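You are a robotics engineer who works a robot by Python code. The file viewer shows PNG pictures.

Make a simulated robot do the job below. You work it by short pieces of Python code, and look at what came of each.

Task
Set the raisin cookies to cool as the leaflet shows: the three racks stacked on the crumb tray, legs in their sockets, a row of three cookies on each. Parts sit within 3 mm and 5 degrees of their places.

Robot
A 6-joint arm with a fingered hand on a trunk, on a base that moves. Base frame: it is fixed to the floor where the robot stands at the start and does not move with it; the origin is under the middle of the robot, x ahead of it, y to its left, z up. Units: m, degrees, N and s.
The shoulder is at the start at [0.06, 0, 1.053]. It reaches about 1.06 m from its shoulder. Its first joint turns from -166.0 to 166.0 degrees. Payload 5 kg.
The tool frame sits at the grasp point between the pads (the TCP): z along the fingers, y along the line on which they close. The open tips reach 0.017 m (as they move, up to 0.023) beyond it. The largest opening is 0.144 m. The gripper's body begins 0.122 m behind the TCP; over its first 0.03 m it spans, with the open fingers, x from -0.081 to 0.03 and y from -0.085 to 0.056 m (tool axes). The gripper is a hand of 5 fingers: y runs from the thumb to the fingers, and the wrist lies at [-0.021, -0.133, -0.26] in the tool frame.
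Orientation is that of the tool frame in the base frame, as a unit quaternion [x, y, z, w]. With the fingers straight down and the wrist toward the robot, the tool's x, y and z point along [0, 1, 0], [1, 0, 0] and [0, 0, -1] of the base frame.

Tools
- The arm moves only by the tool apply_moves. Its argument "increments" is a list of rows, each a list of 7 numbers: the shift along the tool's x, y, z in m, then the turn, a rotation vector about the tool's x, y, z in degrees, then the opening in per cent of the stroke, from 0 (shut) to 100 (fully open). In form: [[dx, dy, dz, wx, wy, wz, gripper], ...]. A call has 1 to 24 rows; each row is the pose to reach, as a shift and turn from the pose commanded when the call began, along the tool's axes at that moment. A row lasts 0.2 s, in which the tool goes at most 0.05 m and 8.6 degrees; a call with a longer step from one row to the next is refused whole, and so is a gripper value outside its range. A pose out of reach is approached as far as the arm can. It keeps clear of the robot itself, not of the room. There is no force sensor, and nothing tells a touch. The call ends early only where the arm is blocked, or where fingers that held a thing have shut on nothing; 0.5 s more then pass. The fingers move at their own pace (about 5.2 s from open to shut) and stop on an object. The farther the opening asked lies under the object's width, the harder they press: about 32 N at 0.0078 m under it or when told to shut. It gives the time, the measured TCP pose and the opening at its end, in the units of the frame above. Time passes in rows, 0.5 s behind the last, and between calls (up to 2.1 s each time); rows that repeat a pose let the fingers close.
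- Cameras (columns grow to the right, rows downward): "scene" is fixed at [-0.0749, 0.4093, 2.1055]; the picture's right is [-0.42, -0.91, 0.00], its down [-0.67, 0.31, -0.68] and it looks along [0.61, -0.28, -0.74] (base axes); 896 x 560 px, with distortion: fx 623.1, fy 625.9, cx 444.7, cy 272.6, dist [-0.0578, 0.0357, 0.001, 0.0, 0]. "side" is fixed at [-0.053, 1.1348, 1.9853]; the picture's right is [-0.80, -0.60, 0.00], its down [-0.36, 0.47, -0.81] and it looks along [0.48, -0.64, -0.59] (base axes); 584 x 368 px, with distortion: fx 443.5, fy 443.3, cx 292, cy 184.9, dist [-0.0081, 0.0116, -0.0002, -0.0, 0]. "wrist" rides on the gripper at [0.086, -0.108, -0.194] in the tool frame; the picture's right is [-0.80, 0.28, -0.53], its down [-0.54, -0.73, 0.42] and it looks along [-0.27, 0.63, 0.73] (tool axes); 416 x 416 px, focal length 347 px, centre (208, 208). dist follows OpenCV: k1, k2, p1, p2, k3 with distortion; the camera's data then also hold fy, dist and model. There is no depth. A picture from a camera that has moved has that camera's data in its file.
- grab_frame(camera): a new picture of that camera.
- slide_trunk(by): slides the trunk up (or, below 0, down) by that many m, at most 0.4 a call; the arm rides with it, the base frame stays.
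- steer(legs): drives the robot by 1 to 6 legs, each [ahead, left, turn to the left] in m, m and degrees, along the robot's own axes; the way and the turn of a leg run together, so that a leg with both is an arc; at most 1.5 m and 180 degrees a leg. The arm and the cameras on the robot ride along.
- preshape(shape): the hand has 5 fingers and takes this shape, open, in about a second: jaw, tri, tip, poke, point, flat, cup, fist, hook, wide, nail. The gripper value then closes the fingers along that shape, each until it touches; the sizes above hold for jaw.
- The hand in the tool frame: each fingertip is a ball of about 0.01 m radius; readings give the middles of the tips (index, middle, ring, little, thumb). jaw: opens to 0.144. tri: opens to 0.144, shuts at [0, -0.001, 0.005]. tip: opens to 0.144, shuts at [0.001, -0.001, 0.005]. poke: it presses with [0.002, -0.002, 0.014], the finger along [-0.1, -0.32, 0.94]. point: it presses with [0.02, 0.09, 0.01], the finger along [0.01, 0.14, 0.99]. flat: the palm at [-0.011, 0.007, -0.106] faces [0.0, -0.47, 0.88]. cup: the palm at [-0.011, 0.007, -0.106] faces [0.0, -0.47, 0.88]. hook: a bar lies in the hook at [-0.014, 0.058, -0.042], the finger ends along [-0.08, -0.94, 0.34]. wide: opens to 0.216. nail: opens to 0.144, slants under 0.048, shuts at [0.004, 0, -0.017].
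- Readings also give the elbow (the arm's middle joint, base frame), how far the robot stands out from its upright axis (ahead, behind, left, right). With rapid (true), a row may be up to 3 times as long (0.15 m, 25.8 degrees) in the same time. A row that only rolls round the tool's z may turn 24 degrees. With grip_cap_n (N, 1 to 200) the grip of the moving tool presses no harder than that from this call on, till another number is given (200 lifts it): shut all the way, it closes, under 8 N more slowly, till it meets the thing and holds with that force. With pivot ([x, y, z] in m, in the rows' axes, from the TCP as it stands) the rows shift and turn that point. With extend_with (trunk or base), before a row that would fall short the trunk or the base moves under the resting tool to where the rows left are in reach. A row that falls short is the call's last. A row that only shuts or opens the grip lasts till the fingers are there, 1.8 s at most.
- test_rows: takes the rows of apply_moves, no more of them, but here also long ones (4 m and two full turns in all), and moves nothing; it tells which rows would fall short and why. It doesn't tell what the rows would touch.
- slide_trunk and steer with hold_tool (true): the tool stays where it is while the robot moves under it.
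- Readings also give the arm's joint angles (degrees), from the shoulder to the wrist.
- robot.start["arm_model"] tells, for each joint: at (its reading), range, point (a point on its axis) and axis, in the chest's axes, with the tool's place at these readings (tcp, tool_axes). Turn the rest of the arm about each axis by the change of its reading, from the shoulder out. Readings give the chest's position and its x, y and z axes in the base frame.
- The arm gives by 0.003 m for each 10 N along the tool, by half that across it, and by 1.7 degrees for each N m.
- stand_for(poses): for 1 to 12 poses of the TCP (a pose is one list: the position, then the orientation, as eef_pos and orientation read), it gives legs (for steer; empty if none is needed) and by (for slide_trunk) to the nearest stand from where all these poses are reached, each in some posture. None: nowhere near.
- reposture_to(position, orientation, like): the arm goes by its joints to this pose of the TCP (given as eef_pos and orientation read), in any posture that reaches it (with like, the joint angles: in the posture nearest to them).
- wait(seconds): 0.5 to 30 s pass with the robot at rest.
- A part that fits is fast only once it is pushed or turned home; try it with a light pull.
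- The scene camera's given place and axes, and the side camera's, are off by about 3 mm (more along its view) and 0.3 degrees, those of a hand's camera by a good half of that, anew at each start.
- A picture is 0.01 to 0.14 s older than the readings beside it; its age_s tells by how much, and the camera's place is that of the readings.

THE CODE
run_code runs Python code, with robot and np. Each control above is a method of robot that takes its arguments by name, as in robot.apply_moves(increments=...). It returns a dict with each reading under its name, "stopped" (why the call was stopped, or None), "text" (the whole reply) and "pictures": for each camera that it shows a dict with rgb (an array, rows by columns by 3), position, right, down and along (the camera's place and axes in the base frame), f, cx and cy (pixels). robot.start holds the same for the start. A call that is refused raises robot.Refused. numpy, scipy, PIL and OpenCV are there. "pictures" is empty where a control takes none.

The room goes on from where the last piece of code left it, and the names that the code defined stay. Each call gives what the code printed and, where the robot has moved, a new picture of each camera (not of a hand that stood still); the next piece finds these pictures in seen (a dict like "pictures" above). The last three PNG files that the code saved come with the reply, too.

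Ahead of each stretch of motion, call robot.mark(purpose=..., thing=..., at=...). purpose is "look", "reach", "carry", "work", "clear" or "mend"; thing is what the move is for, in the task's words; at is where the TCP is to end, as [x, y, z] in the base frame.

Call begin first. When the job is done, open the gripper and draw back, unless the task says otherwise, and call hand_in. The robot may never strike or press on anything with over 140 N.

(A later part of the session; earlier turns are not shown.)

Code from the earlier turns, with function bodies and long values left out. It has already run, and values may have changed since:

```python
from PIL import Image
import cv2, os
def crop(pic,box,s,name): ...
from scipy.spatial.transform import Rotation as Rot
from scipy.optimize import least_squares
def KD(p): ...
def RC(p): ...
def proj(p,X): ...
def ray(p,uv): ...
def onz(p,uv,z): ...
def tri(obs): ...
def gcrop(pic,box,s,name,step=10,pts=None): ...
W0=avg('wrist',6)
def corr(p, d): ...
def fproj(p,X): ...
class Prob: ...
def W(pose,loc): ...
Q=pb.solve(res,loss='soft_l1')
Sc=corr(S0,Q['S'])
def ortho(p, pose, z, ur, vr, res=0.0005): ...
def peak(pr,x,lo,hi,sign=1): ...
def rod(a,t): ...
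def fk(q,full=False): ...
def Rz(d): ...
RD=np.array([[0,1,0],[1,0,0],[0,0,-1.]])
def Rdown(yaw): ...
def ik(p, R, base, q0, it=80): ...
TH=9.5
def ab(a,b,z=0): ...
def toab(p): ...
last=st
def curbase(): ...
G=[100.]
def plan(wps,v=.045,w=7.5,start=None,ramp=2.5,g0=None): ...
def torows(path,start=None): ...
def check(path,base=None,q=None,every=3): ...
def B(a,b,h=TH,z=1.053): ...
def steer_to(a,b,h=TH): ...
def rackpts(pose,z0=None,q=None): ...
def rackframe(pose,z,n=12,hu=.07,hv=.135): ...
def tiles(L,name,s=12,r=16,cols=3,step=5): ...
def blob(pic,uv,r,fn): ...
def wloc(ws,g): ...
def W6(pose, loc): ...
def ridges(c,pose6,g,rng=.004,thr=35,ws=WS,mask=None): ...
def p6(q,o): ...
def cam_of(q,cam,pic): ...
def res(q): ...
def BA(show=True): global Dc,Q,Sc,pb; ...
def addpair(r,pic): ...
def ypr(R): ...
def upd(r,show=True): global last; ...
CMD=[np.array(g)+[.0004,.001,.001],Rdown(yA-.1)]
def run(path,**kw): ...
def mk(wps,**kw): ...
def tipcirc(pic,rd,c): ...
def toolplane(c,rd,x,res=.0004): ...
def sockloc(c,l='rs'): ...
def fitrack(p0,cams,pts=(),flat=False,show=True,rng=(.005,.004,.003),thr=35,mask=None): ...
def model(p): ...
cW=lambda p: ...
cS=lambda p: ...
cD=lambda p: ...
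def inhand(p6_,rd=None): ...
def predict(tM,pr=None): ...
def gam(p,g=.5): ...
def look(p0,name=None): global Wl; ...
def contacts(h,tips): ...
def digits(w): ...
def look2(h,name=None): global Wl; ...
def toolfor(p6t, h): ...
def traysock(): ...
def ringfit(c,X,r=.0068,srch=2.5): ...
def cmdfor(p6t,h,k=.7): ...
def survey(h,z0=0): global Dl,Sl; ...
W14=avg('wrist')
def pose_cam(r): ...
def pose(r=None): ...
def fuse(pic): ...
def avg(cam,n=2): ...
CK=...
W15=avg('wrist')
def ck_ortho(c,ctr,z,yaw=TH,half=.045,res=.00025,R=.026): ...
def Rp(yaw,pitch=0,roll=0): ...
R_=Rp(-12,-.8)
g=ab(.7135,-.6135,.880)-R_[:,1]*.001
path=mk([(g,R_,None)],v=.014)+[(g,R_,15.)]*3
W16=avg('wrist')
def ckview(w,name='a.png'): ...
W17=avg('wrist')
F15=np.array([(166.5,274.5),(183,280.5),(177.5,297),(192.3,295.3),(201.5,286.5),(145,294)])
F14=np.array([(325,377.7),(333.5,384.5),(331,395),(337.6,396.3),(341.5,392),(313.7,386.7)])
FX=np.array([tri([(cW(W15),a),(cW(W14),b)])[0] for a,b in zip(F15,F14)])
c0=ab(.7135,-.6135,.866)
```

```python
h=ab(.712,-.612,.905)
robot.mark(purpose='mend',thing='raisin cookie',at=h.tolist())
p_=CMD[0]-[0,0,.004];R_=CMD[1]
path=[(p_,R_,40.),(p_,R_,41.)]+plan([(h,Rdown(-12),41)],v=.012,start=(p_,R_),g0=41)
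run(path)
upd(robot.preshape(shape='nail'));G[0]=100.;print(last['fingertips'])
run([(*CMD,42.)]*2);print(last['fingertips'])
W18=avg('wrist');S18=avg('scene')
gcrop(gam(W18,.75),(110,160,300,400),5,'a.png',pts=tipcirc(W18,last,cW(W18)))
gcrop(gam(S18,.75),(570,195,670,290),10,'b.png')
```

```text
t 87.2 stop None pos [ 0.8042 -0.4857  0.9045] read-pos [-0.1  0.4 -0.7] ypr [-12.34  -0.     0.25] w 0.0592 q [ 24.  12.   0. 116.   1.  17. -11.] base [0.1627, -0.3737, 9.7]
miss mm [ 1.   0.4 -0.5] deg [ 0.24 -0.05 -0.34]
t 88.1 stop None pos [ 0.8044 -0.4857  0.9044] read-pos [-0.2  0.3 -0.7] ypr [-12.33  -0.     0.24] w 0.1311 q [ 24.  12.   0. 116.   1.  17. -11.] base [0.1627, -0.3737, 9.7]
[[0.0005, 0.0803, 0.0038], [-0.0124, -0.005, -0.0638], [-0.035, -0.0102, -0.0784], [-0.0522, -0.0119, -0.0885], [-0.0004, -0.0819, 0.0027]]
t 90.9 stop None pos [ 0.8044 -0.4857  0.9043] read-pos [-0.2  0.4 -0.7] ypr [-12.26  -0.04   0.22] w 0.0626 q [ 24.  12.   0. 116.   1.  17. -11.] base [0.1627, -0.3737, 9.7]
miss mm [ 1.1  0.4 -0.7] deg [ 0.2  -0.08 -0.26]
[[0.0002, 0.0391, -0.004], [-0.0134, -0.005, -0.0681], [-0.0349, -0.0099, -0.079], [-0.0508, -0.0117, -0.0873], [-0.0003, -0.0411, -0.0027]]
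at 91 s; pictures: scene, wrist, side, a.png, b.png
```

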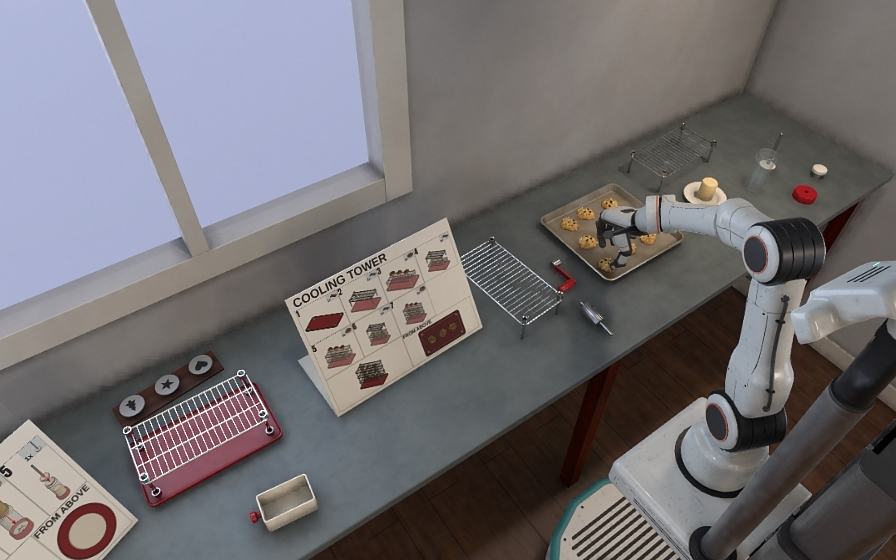

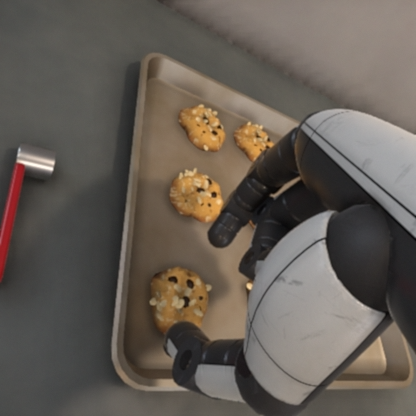

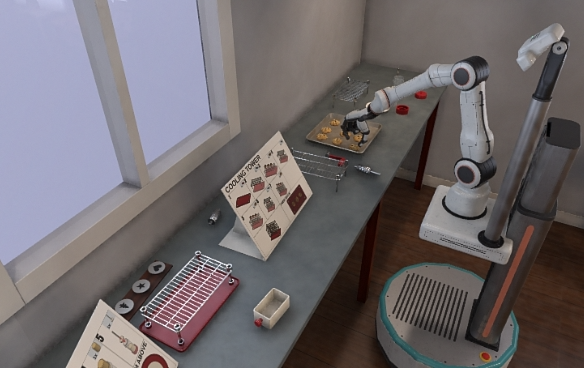

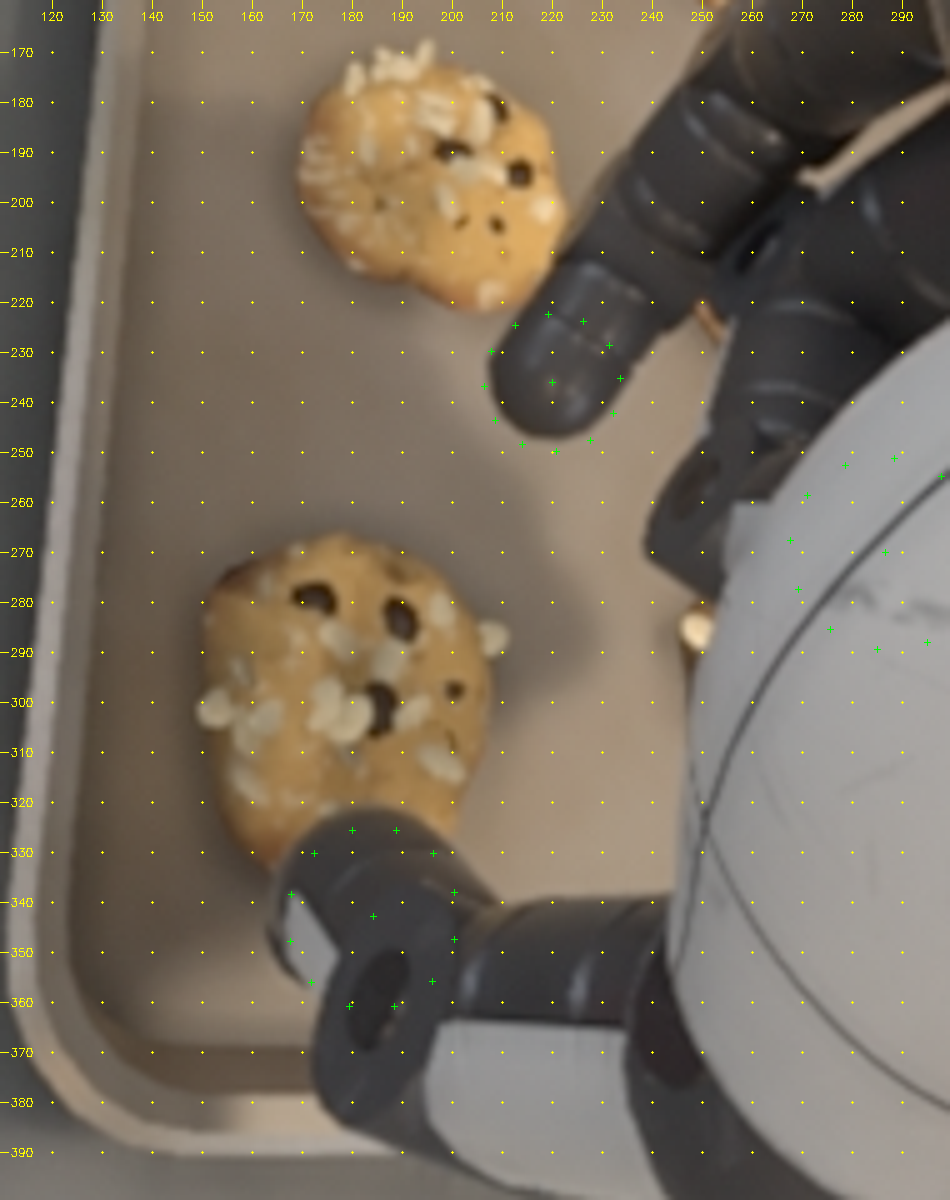

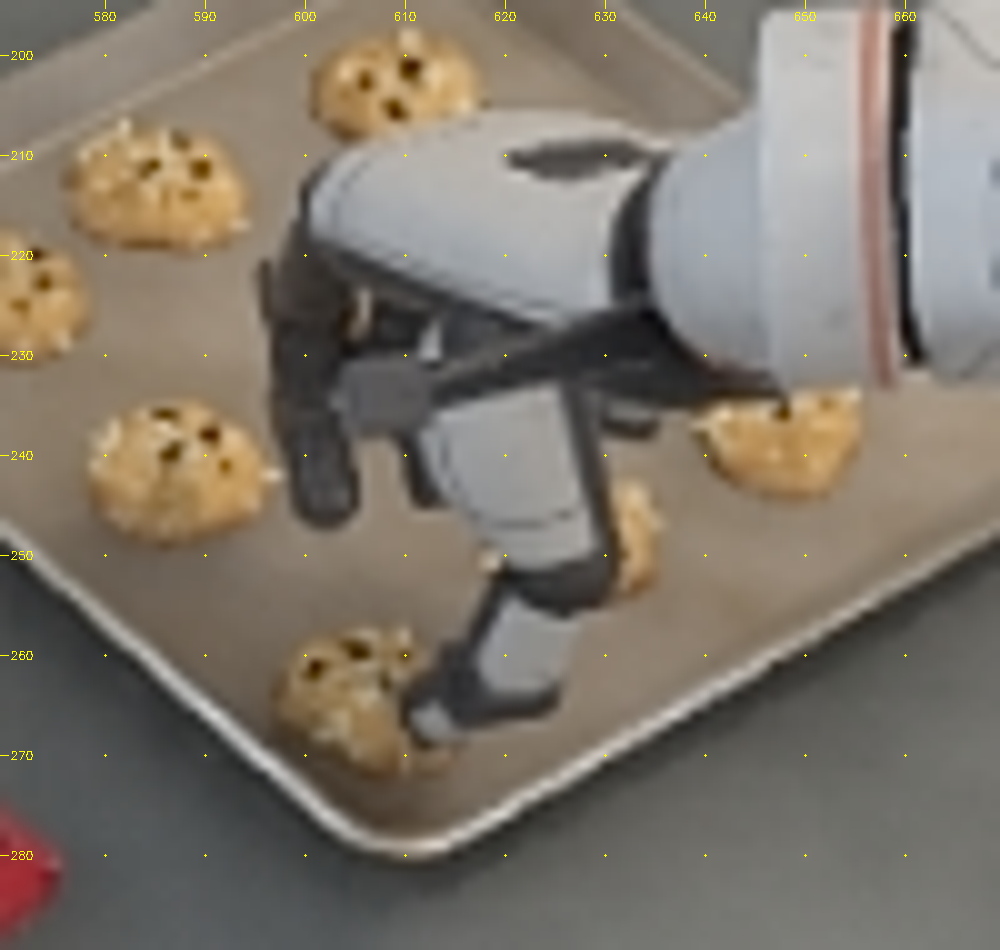

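```python
def cookie_mask(pic):
    f=pic['flt'];r,g,b=f[...,0],f[...,1],f[...,2]
    return ((r-b)/(r+1)>.47)&(g/(r+1)>.48)&(r>70)
def ck_pose(w,F,FX=FX,c0=c0):
    c=cW(w);s=least_squares(lambda x:(fproj(c,c0+[x[0],x[1],0]+(FX-c0)@Rz(np.degrees(x[2])).T)-F).ravel(),np.zeros(3),x_scale=1e-3);print(s.fun.round(1));return c0+[s.x[0],s.x[1],0],np.degrees(s.x[2])
cc,dy=ck_pose(W18,np.array([(172.5,279.3),(189.8,283.2),(185.7,301.3),(200.5,297.7),(208.3,287),(152.5,301.5)]));print(toab(cc),dy)
run(mk([([cc[0],cc[1],.888],-12,35)],v=.012,g0=35));print(last['fingertips'])
W19=avg('wrist')
gcrop(gam(W19,.75),(110,160,300,400),5,'a.png',pts=tipcirc(W19,last,cW(W19)))
```

```text
[-0.1 -0.6 -0.1 -0.1  0.3  0.3 -0.1 -0.1  0.2  0.2 -0.1  0.2]
[ 0.7076 -0.6125  0.866 ] 4.8629247083590625
t 92.2 stop None pos [ 0.7987 -0.4875  0.8882] read-pos [ 0.4 -0.   0.2] ypr [-12.16  -0.03   0.15] w 0.0506 q [ 24.  13.   0. 118.   4.  14. -13.] base [0.1627, -0.3737, 9.7]
miss mm [-0.3 -0.2  0.2] deg [ 0.15 -0.06 -0.16]
[[0.002, 0.0353, -0.0141], [-0.0132, -0.0043, -0.0673], [-0.0349, -0.0099, -0.079], [-0.0523, -0.0118, -0.0877], [0.0018, -0.0351, -0.0144]]
at 92 s; pictures: scene, wrist, side, a.png
```

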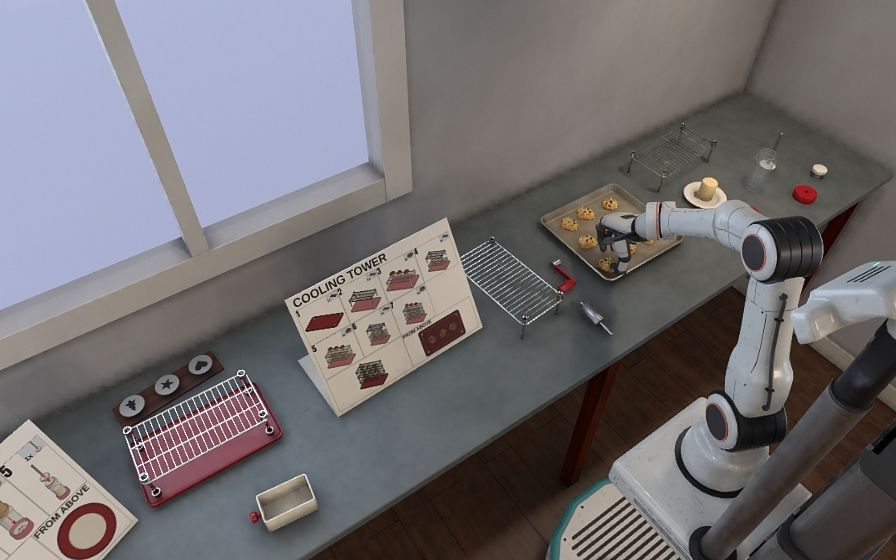

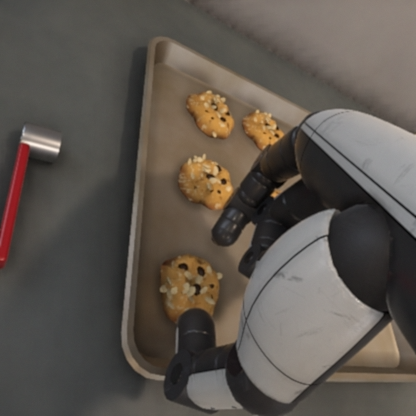

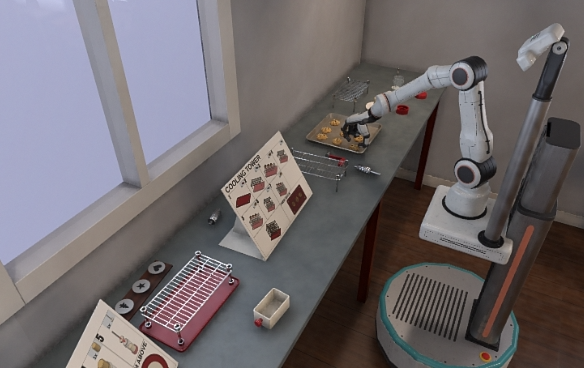

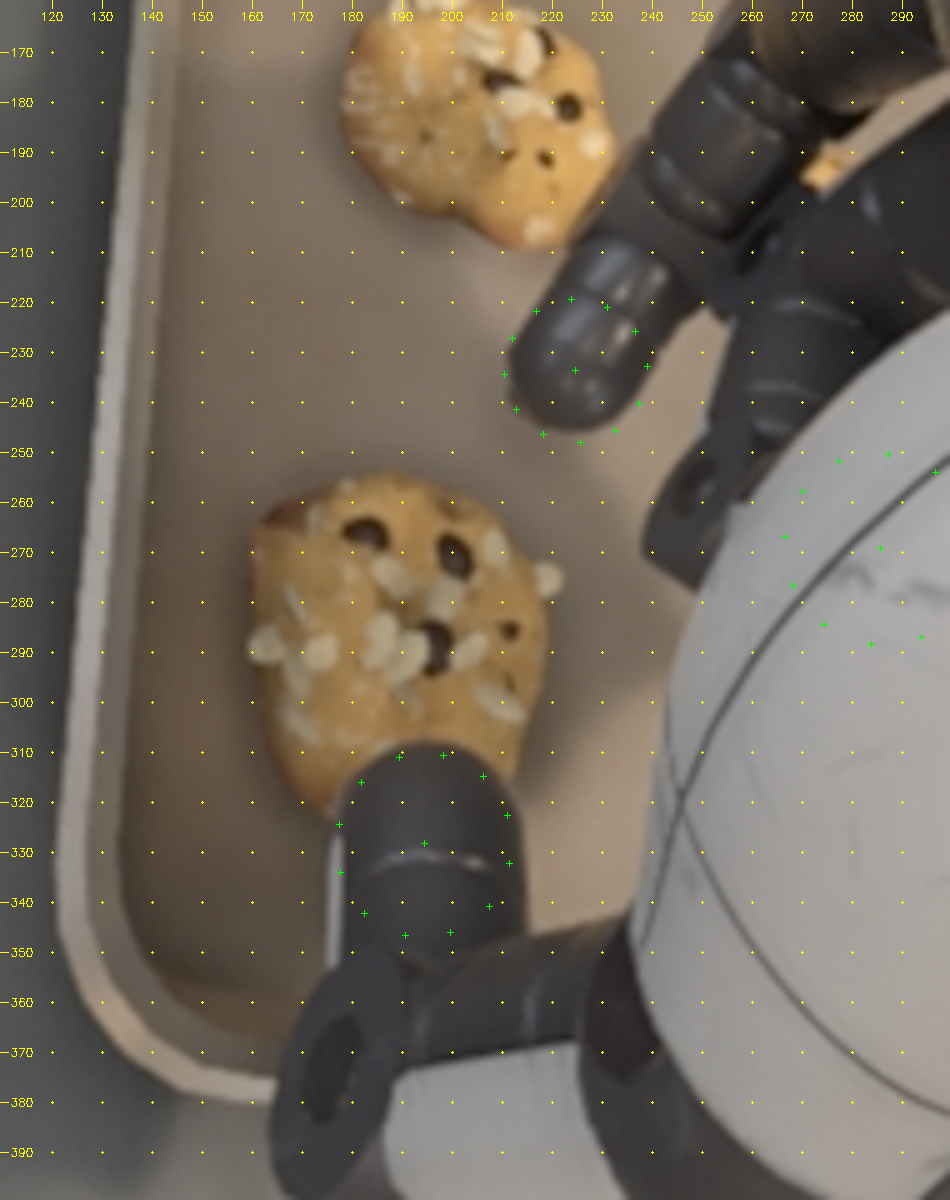

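```python
def onx(w,uv,x):
    p,R=pose(w['rd']);C,d=ray(cW(w),uv);C=R.T@(C-p);d=d@R;return C+d*((x-C[0])/d[:,0])[:,None]
print('thumb IP,MCP',onx(W19,[(177,373),(233,358)],.011),'index DIP, PIP',onx(W19,[(243,208),(267,166)],.003),'mid DIP',onx(W19,[(248,257)],-.006))
def abgrid(c,z,ar,br,res=.0004,st=.02):
    im=ortho(dict(c,rgb=gam(c,.7)),[0,0,np.radians(TH)],z,ar,br,res)[0]
    for a in np.arange(np.ceil(ar[0]/st)*st,ar[1],st):
        cv2.putText(im,'%.2f'%a,(0,int((ar[1]-a)/res)+3),0,.35,(255,255,0),1)
        for b in np.arange(np.ceil(br[0]/st)*st,br[1],st): cv2.circle(im,(int(round((br[1]-b)/res)),int(round((ar[1]-a)/res))),1,(0,255,255),-1)
    for b in np.arange(np.ceil(br[0]/st)*st,br[1],st): cv2.putText(im,'%.2f'%b,(int((br[1]-b)/res)-18,12),0,.35,(255,255,0),1)
    return im
Image.fromarray(np.vstack([np.hstack([abgrid(c,z,(.62,.78),(-.70,-.54)) for c in (cW(W15),cW(W0),Sc)]) for z in (.866,.884,.889)])).save('a.png')
Image.fromarray(abgrid(Sc,.886,(.62,.97),(-.88,-.54))).save('b.png')
```

```text
thumb IP,MCP [[ 0.011  -0.0651 -0.0307]
 [ 0.011  -0.0627 -0.0754]] index DIP, PIP [[ 0.003   0.0492 -0.0315]
 [ 0.003   0.0805 -0.0483]] mid DIP [[-0.006   0.0103 -0.0391]]
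at 92 s; pictures: a.png, b.png
```

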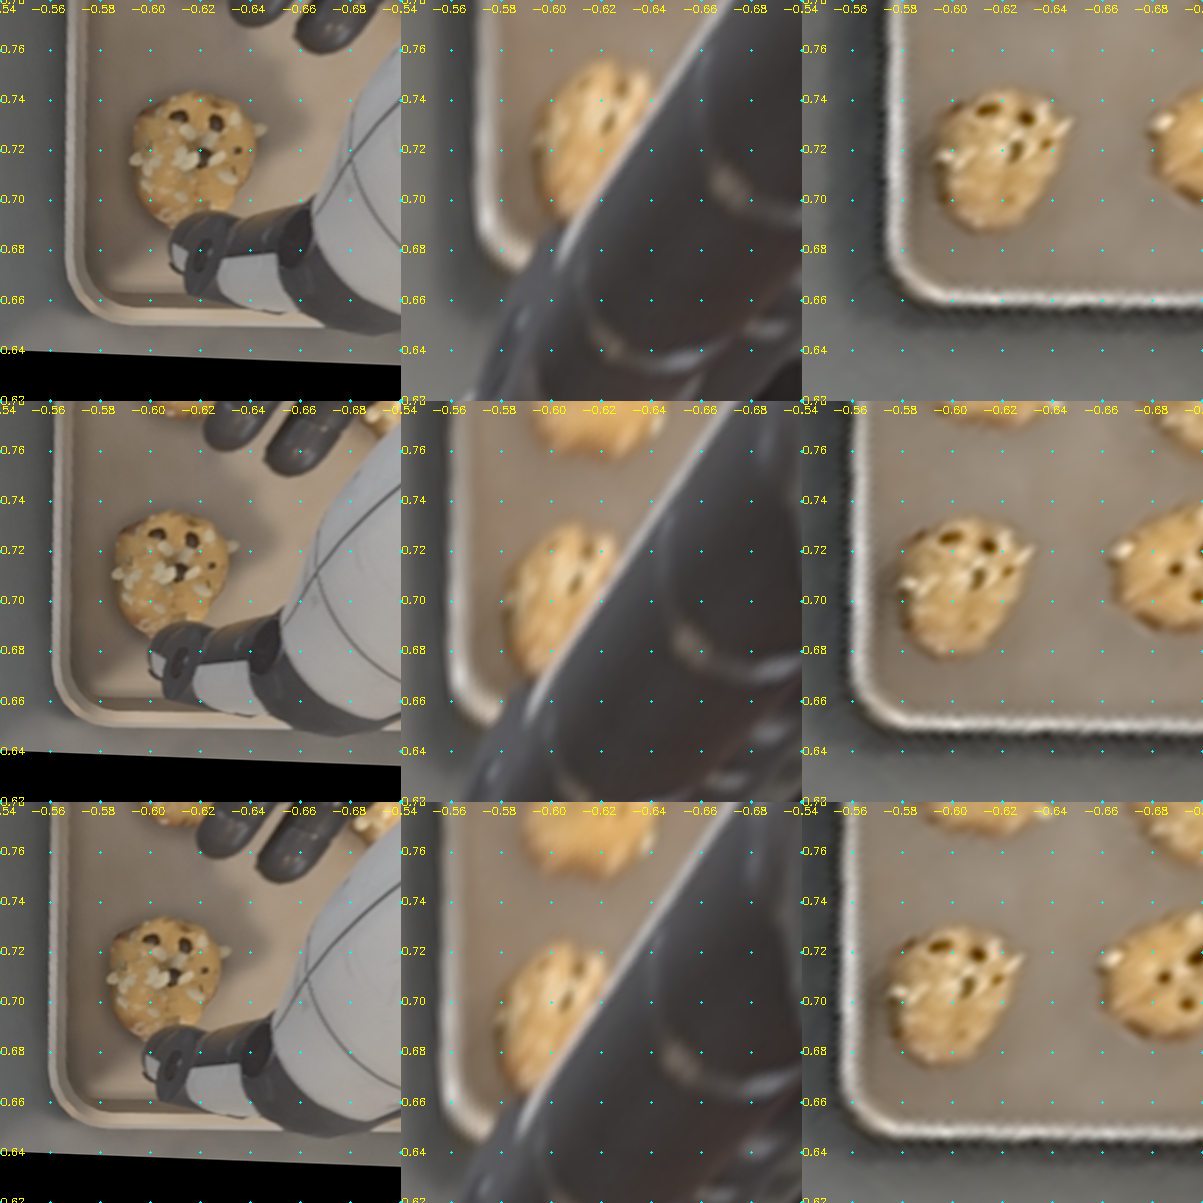

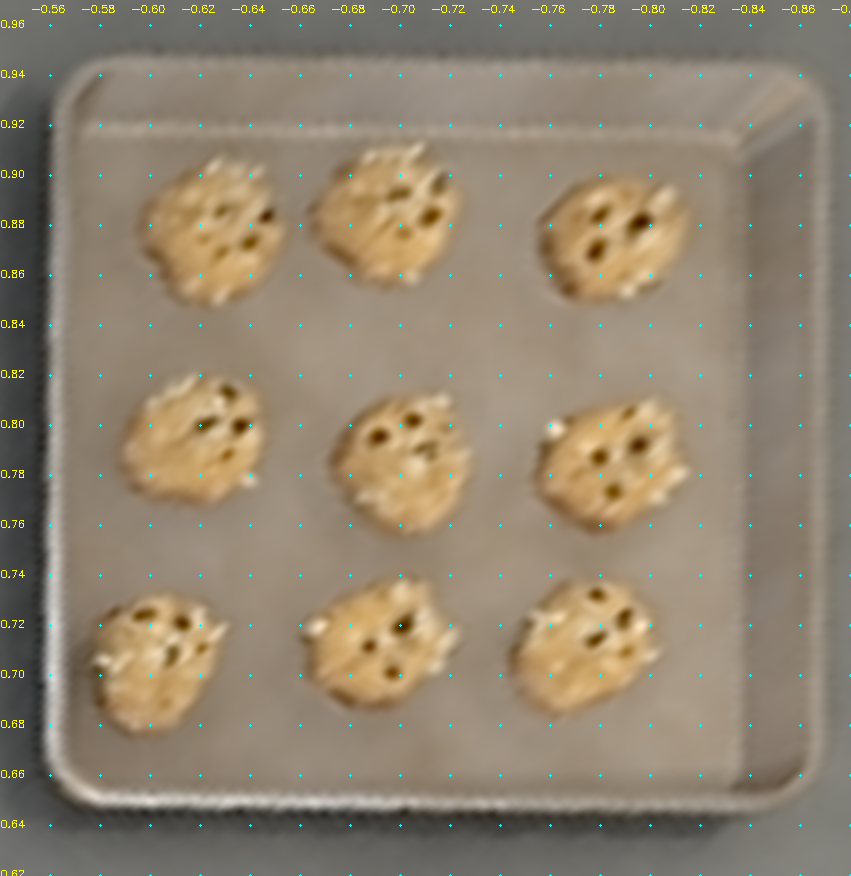

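```python
R_=Rdown(62);g=np.r_[cc[:2],.8585]-R_[:,0]*.003
path=mk([(g+[0,0,.022],R_,33),(g,R_,33)],v=.01,w=8,g0=33)
check(path,every=4)
run(path);print(last['fingertips'])
W20=avg('wrist');S20=avg('scene')
gcrop(gam(W20,.75),(110,160,300,400),5,'a.png',pts=tipcirc(W20,last,cW(W20)))
gcrop(gam(S20,.75),(570,195,670,290),10,'b.png')
```

```text
0 [ 0.708 -0.613  0.888] [ 25.  14.   0. 117.  15.  15. -27.] dq 14 e 0.0
1 [ 0.708 -0.613  0.888] [ 27.  14.   0. 116.  29.  18. -49.] dq 22 e 0.0
2 [ 0.708 -0.613  0.888] [ 29.  15.   0. 115.  38.  24. -67.] dq 19 e 0.0
4 [ 0.709 -0.613  0.888] [ 32.  19.   0. 110.  40.  37. -90.] dq 10 e 0.0
8 [ 0.71  -0.614  0.885] [  35.   28.    0.   97.   28.   64. -120.] dq 7 e 0.0
12 [ 0.71  -0.614  0.862] [  35.   34.    0.   91.   23.   72. -131.] dq 1 e 0.0
13 [ 0.71  -0.614  0.858] [  35.   34.    0.   91.   23.   72. -131.] dq 0 e 0.0
t 95.3 stop None pos [ 0.8044 -0.4884  0.8679] read-pos [-0.5 -0.4  0.2] ypr [61.99 -1.99 -0.25] w 0.0453 q [  35.   34.    0.   90.   25.   74. -133.] base [0.1627, -0.3737, 9.7]
miss mm [2.8 0.3 9.4] deg [ 1.64 -1.16 -0.01]
[[0.0022, 0.0345, -0.0173], [-0.012, -0.0054, -0.0667], [-0.0349, -0.0099, -0.079], [-0.0524, -0.0112, -0.0866], [0.0016, -0.0345, -0.0178]]
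at 95 s; pictures: scene, wrist, side, a.png, b.png
```

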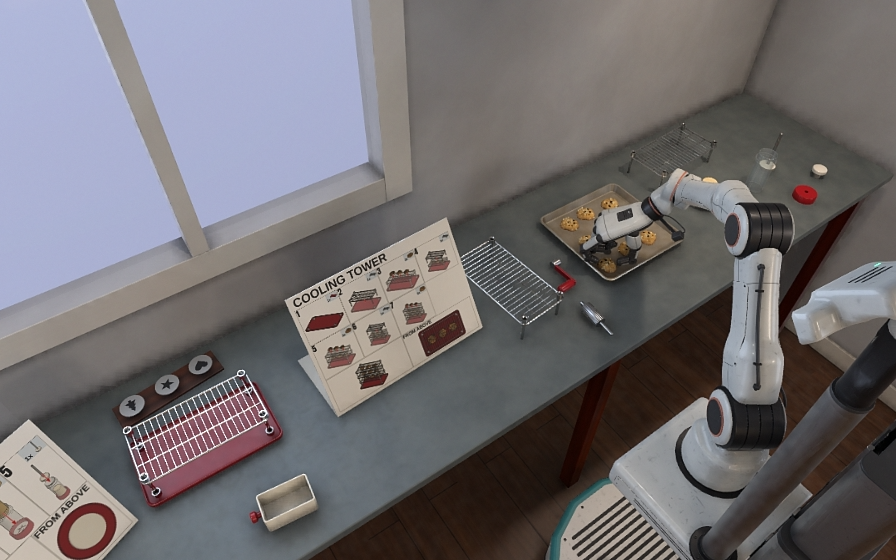

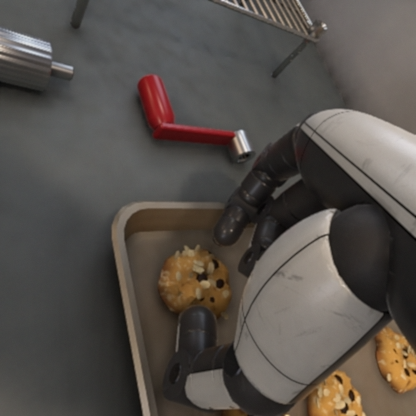

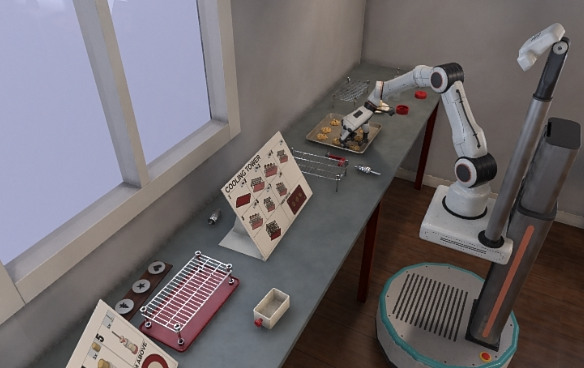

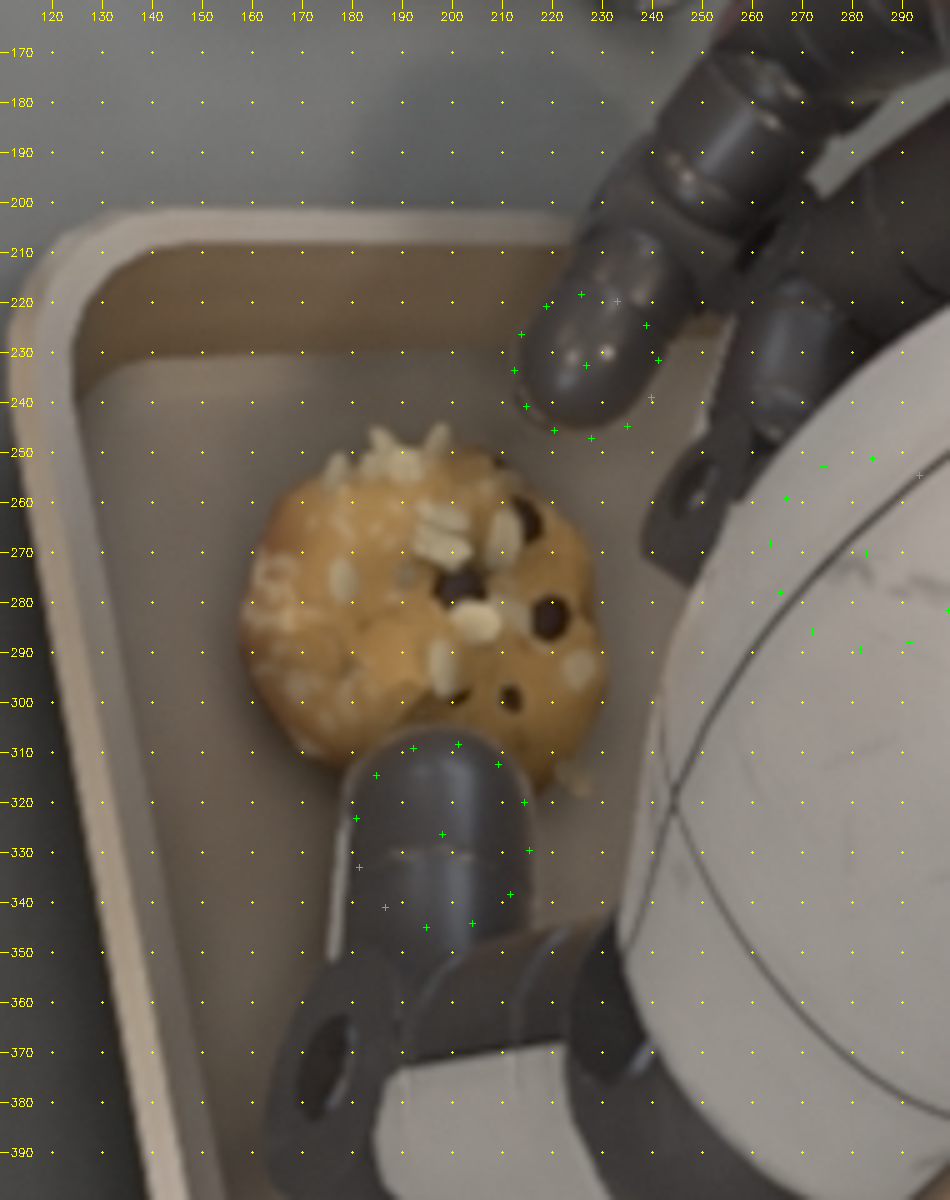

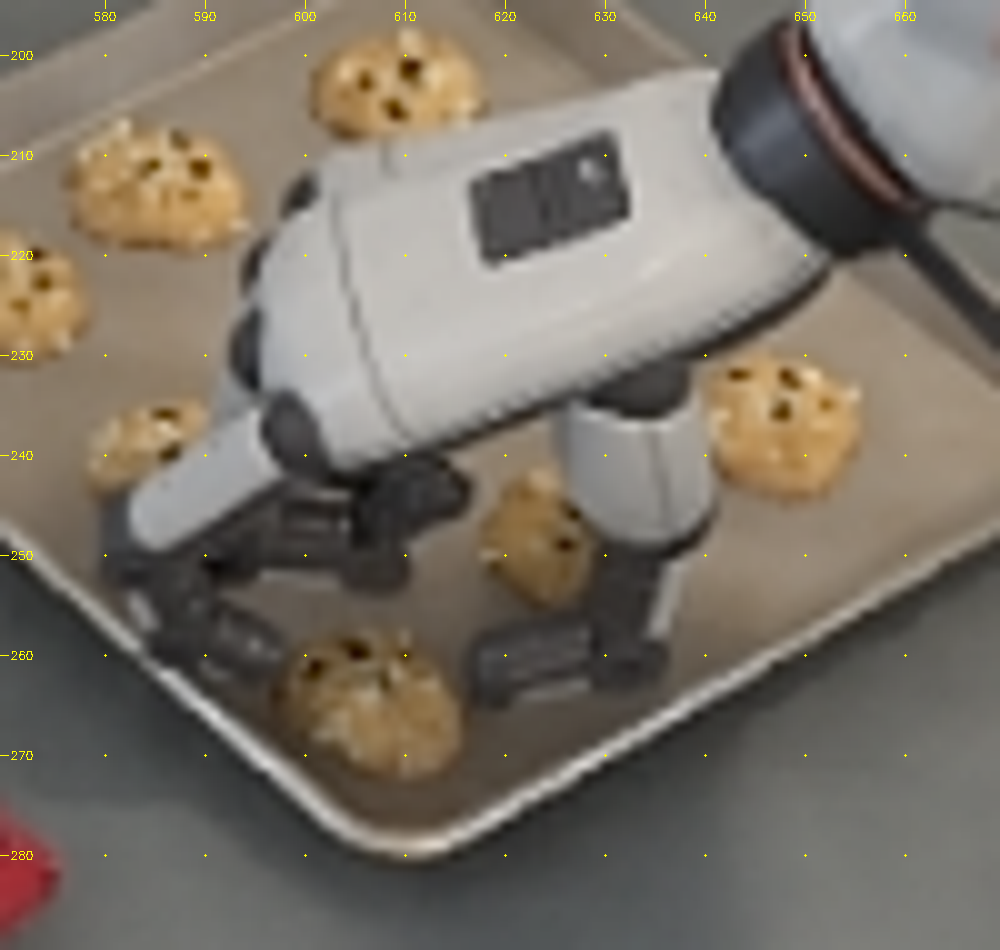

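```python
p_,R_=pose()
X,e=tri([(cS(S20),(631.7,260.7)),(cW(W20),(175,373))]);print('IP',R_.T@(X-p_),toab(X),e)
Image.fromarray(np.hstack([toolplane(cS(S20),last,0.002),toolplane(cS(S20),last,0.011)])).save('a.png')
print(toab(p_+np.array(last['fingertips'])[[0,4]]@R_.T))
Image.fromarray(np.hstack([abgrid(cW(W20),z,(.62,.80),(-.72,-.54),.0003) for z in (.868,.884)])).save('b.png')
```

```text
IP [ 0.01   -0.0642 -0.0286] [ 0.6651 -0.66    0.8941] [0.0011, 0.0011]
[[ 0.7316 -0.5862  0.8863]
 [ 0.6901 -0.6413  0.8844]]
at 95 s; pictures: a.png, b.png
```

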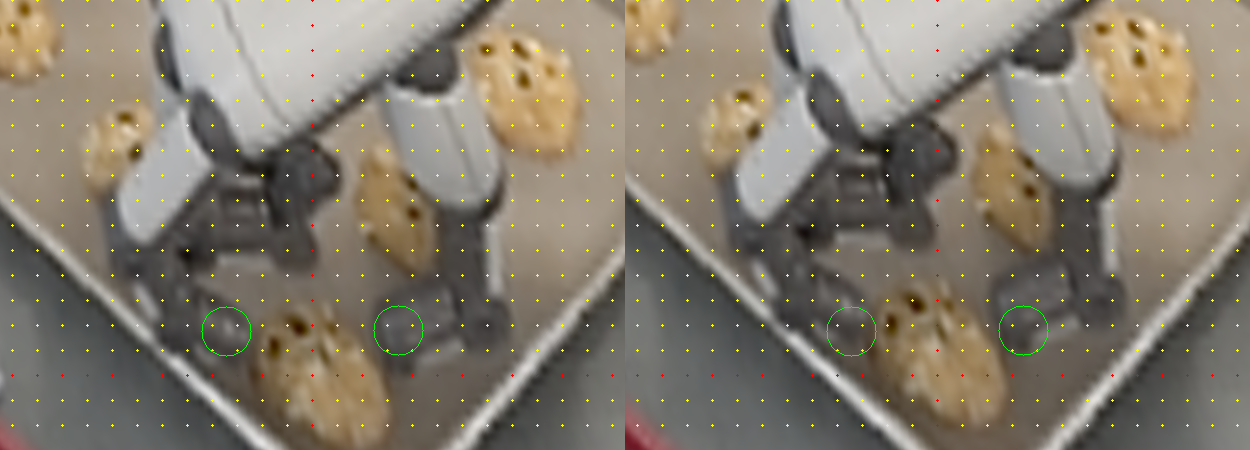

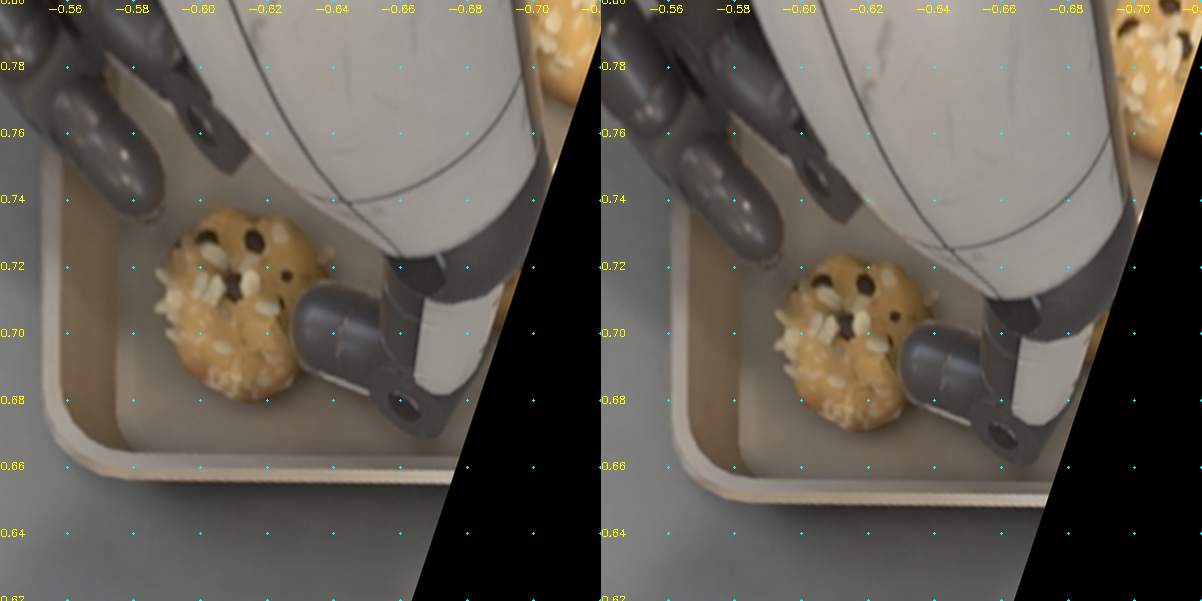

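```python
R_=Rdown(62);g=ab(*CK[8],.880)-R_[:,0]*.002
robot.mark(purpose='reach',thing='raisin cookie',at=[float(g[0]),float(g[1]),.859])
path=mk([(np.r_[CMD[0][:2],.882],None,None),((CMD[0]+g)/2*[1,1,0]+[0,0,.892],None,None),(g,R_,None)],v=.025)
run(path);print(last['fingertips'])
W21=avg('wrist')
gcrop(gam(W21,.75),(110,160,300,400),5,'a.png')
def outline(c,ctr,z,show=True,rmin=.017,rmax=.034):
    im,u,v=ortho(c,[ctr[0],ctr[1],0],z,(-.045,.045),(-.045,.045),.00025);f=cv2.GaussianBlur(im.astype(np.float32),(0,0),1)
    sat=(f[...,0]-f[...,2])/(f[...,0]+8);return im,sat
ims=[]
for c,k in ((cW(W19),cc),(cW(W20),cc),(cW(W21),ab(*CK[8]))):
    im,sat=outline(c,k,.868);ims.append(np.vstack([ck_ortho(c,k,.868,0),cv2.applyColorMap(np.clip(sat*330,0,255).astype(np.uint8),cv2.COLORMAP_JET)[...,::-1]]))
Image.fromarray(np.hstack(ims)).save('b.png')
```

```text
t 97.7 stop None pos [ 0.8292 -0.5759  0.8804] read-pos [ 0.5  0.2 -0. ] ypr [61.91 -0.19  0.08] w 0.0456 q [  41.   43.    0.   73.   15.   85. -133.] base [0.1627, -0.3737, 9.7]
miss mm [1.1 0.5 0.4] deg [ 0.21 -0.01 -0.09]
[[0.0019, 0.0338, -0.0157], [-0.012, -0.0054, -0.0667], [-0.0349, -0.0099, -0.079], [-0.0524, -0.0112, -0.0866], [0.0016, -0.0345, -0.0178]]
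at 98 s; pictures: scene, wrist, side, a.png, b.png
```

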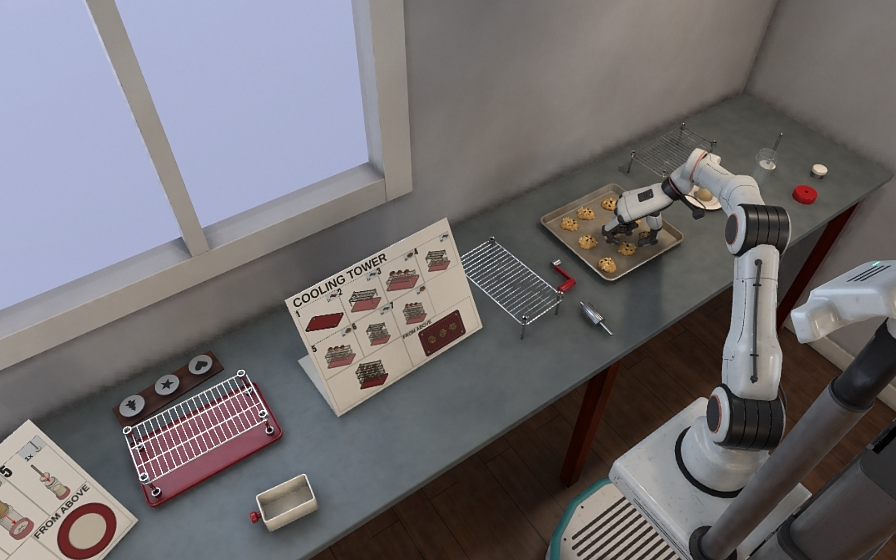

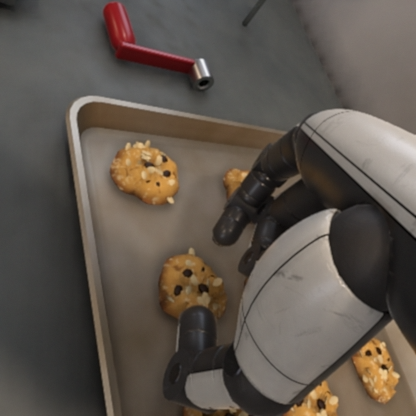

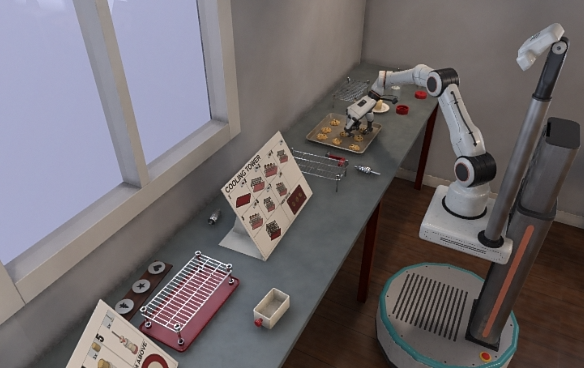

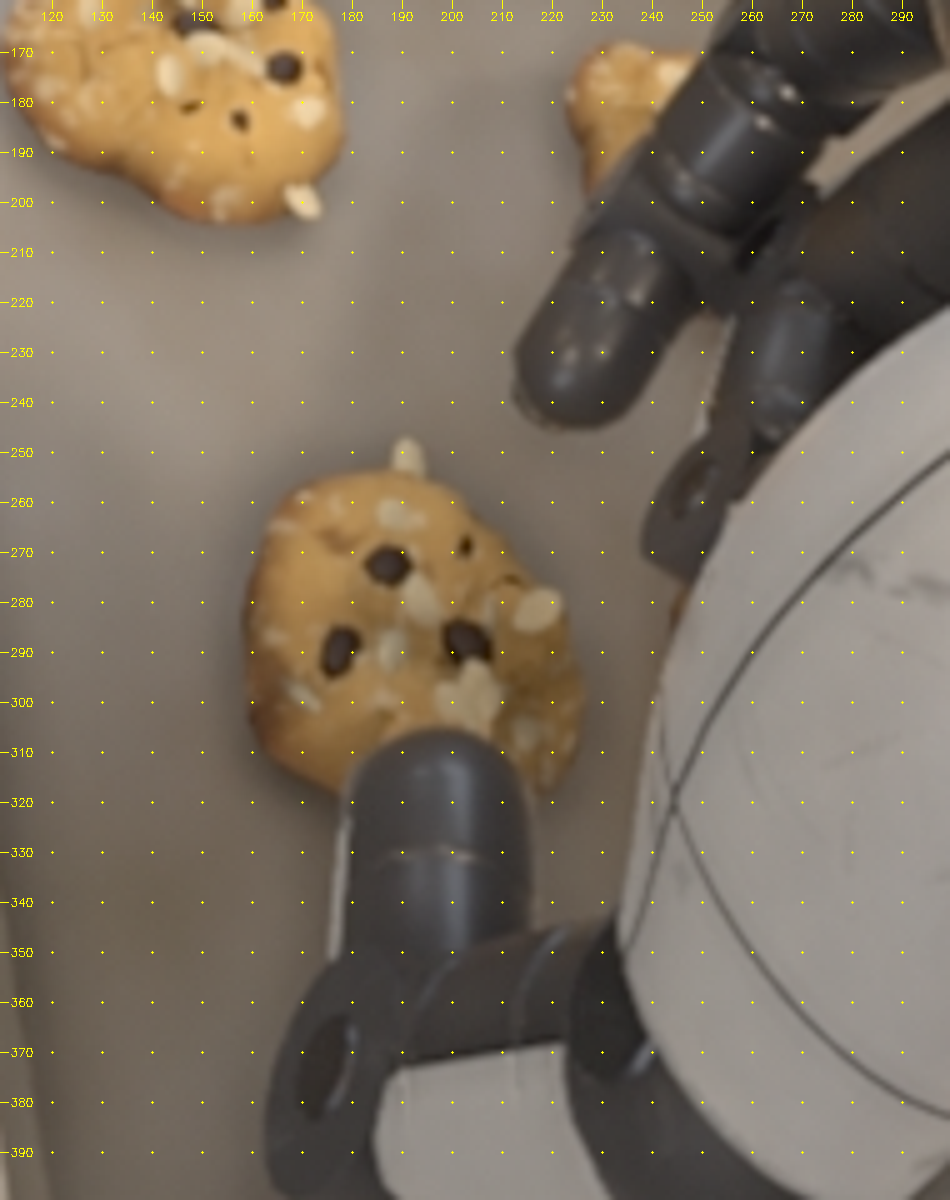

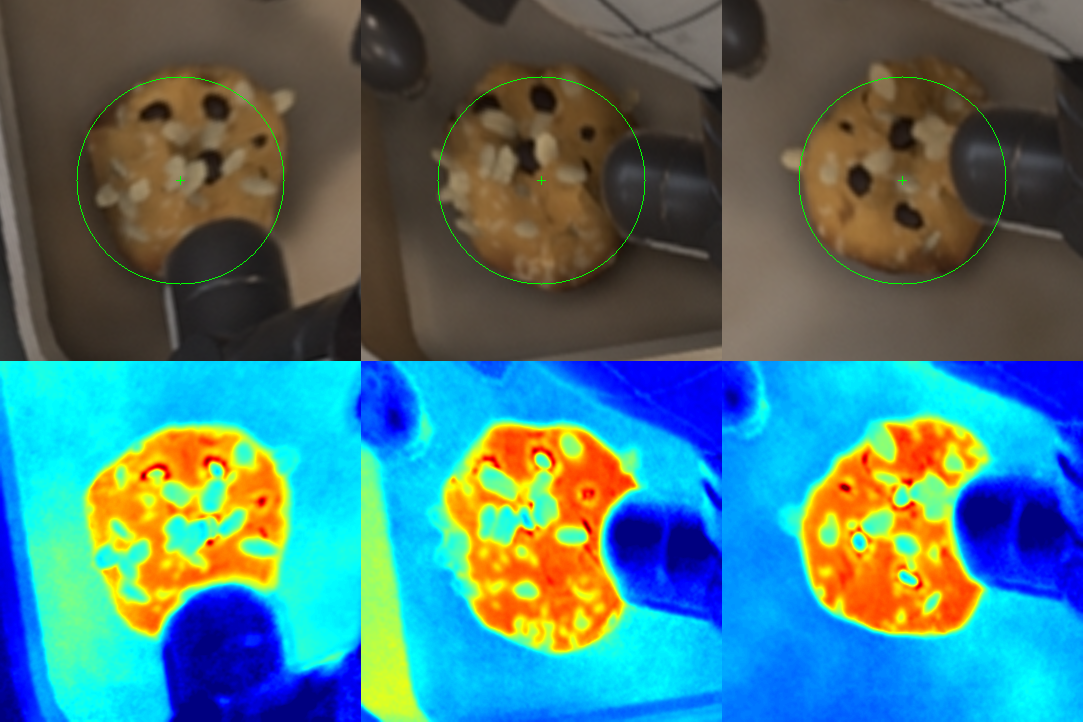

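```python
c8=ab(*CK[8])+[.0018,-.001,0]
R_=Rp(62,-.8);g=np.r_[c8[:2],.8585]-R_[:,0]*.0025
path=mk([(g,R_,None)],v=.009)+[(g,R_,0.)]*2
run(path,grip_cap_n=5);print(last['fingertips'])
W22=avg('wrist');S22=avg('scene')
gcrop(gam(W22,.75),(150,180,300,360),6,'a.png')
gcrop(gam(S22,.75),(590,205,670,280),12,'b.png')
```

```text
t 100.2 stop None pos [ 0.8313 -0.5764  0.8587] read-pos [0.3 0.2 0.8] ypr [61.9  -0.68  0.19] w 0.0394 q [  41.   45.    0.   73.   17.   83. -134.] base [0.1627, -0.3737, 9.7]
miss mm [1.  1.3 0.2] deg [-0.02  0.22 -0.09]
[[0.0035, 0.0304, -0.0163], [-0.0118, -0.0046, -0.0774], [-0.0339, -0.0101, -0.087], [-0.0514, -0.0104, -0.0963], [0.0023, -0.0313, -0.018]]
at 100 s; pictures: scene, wrist, side, a.png, b.png
```

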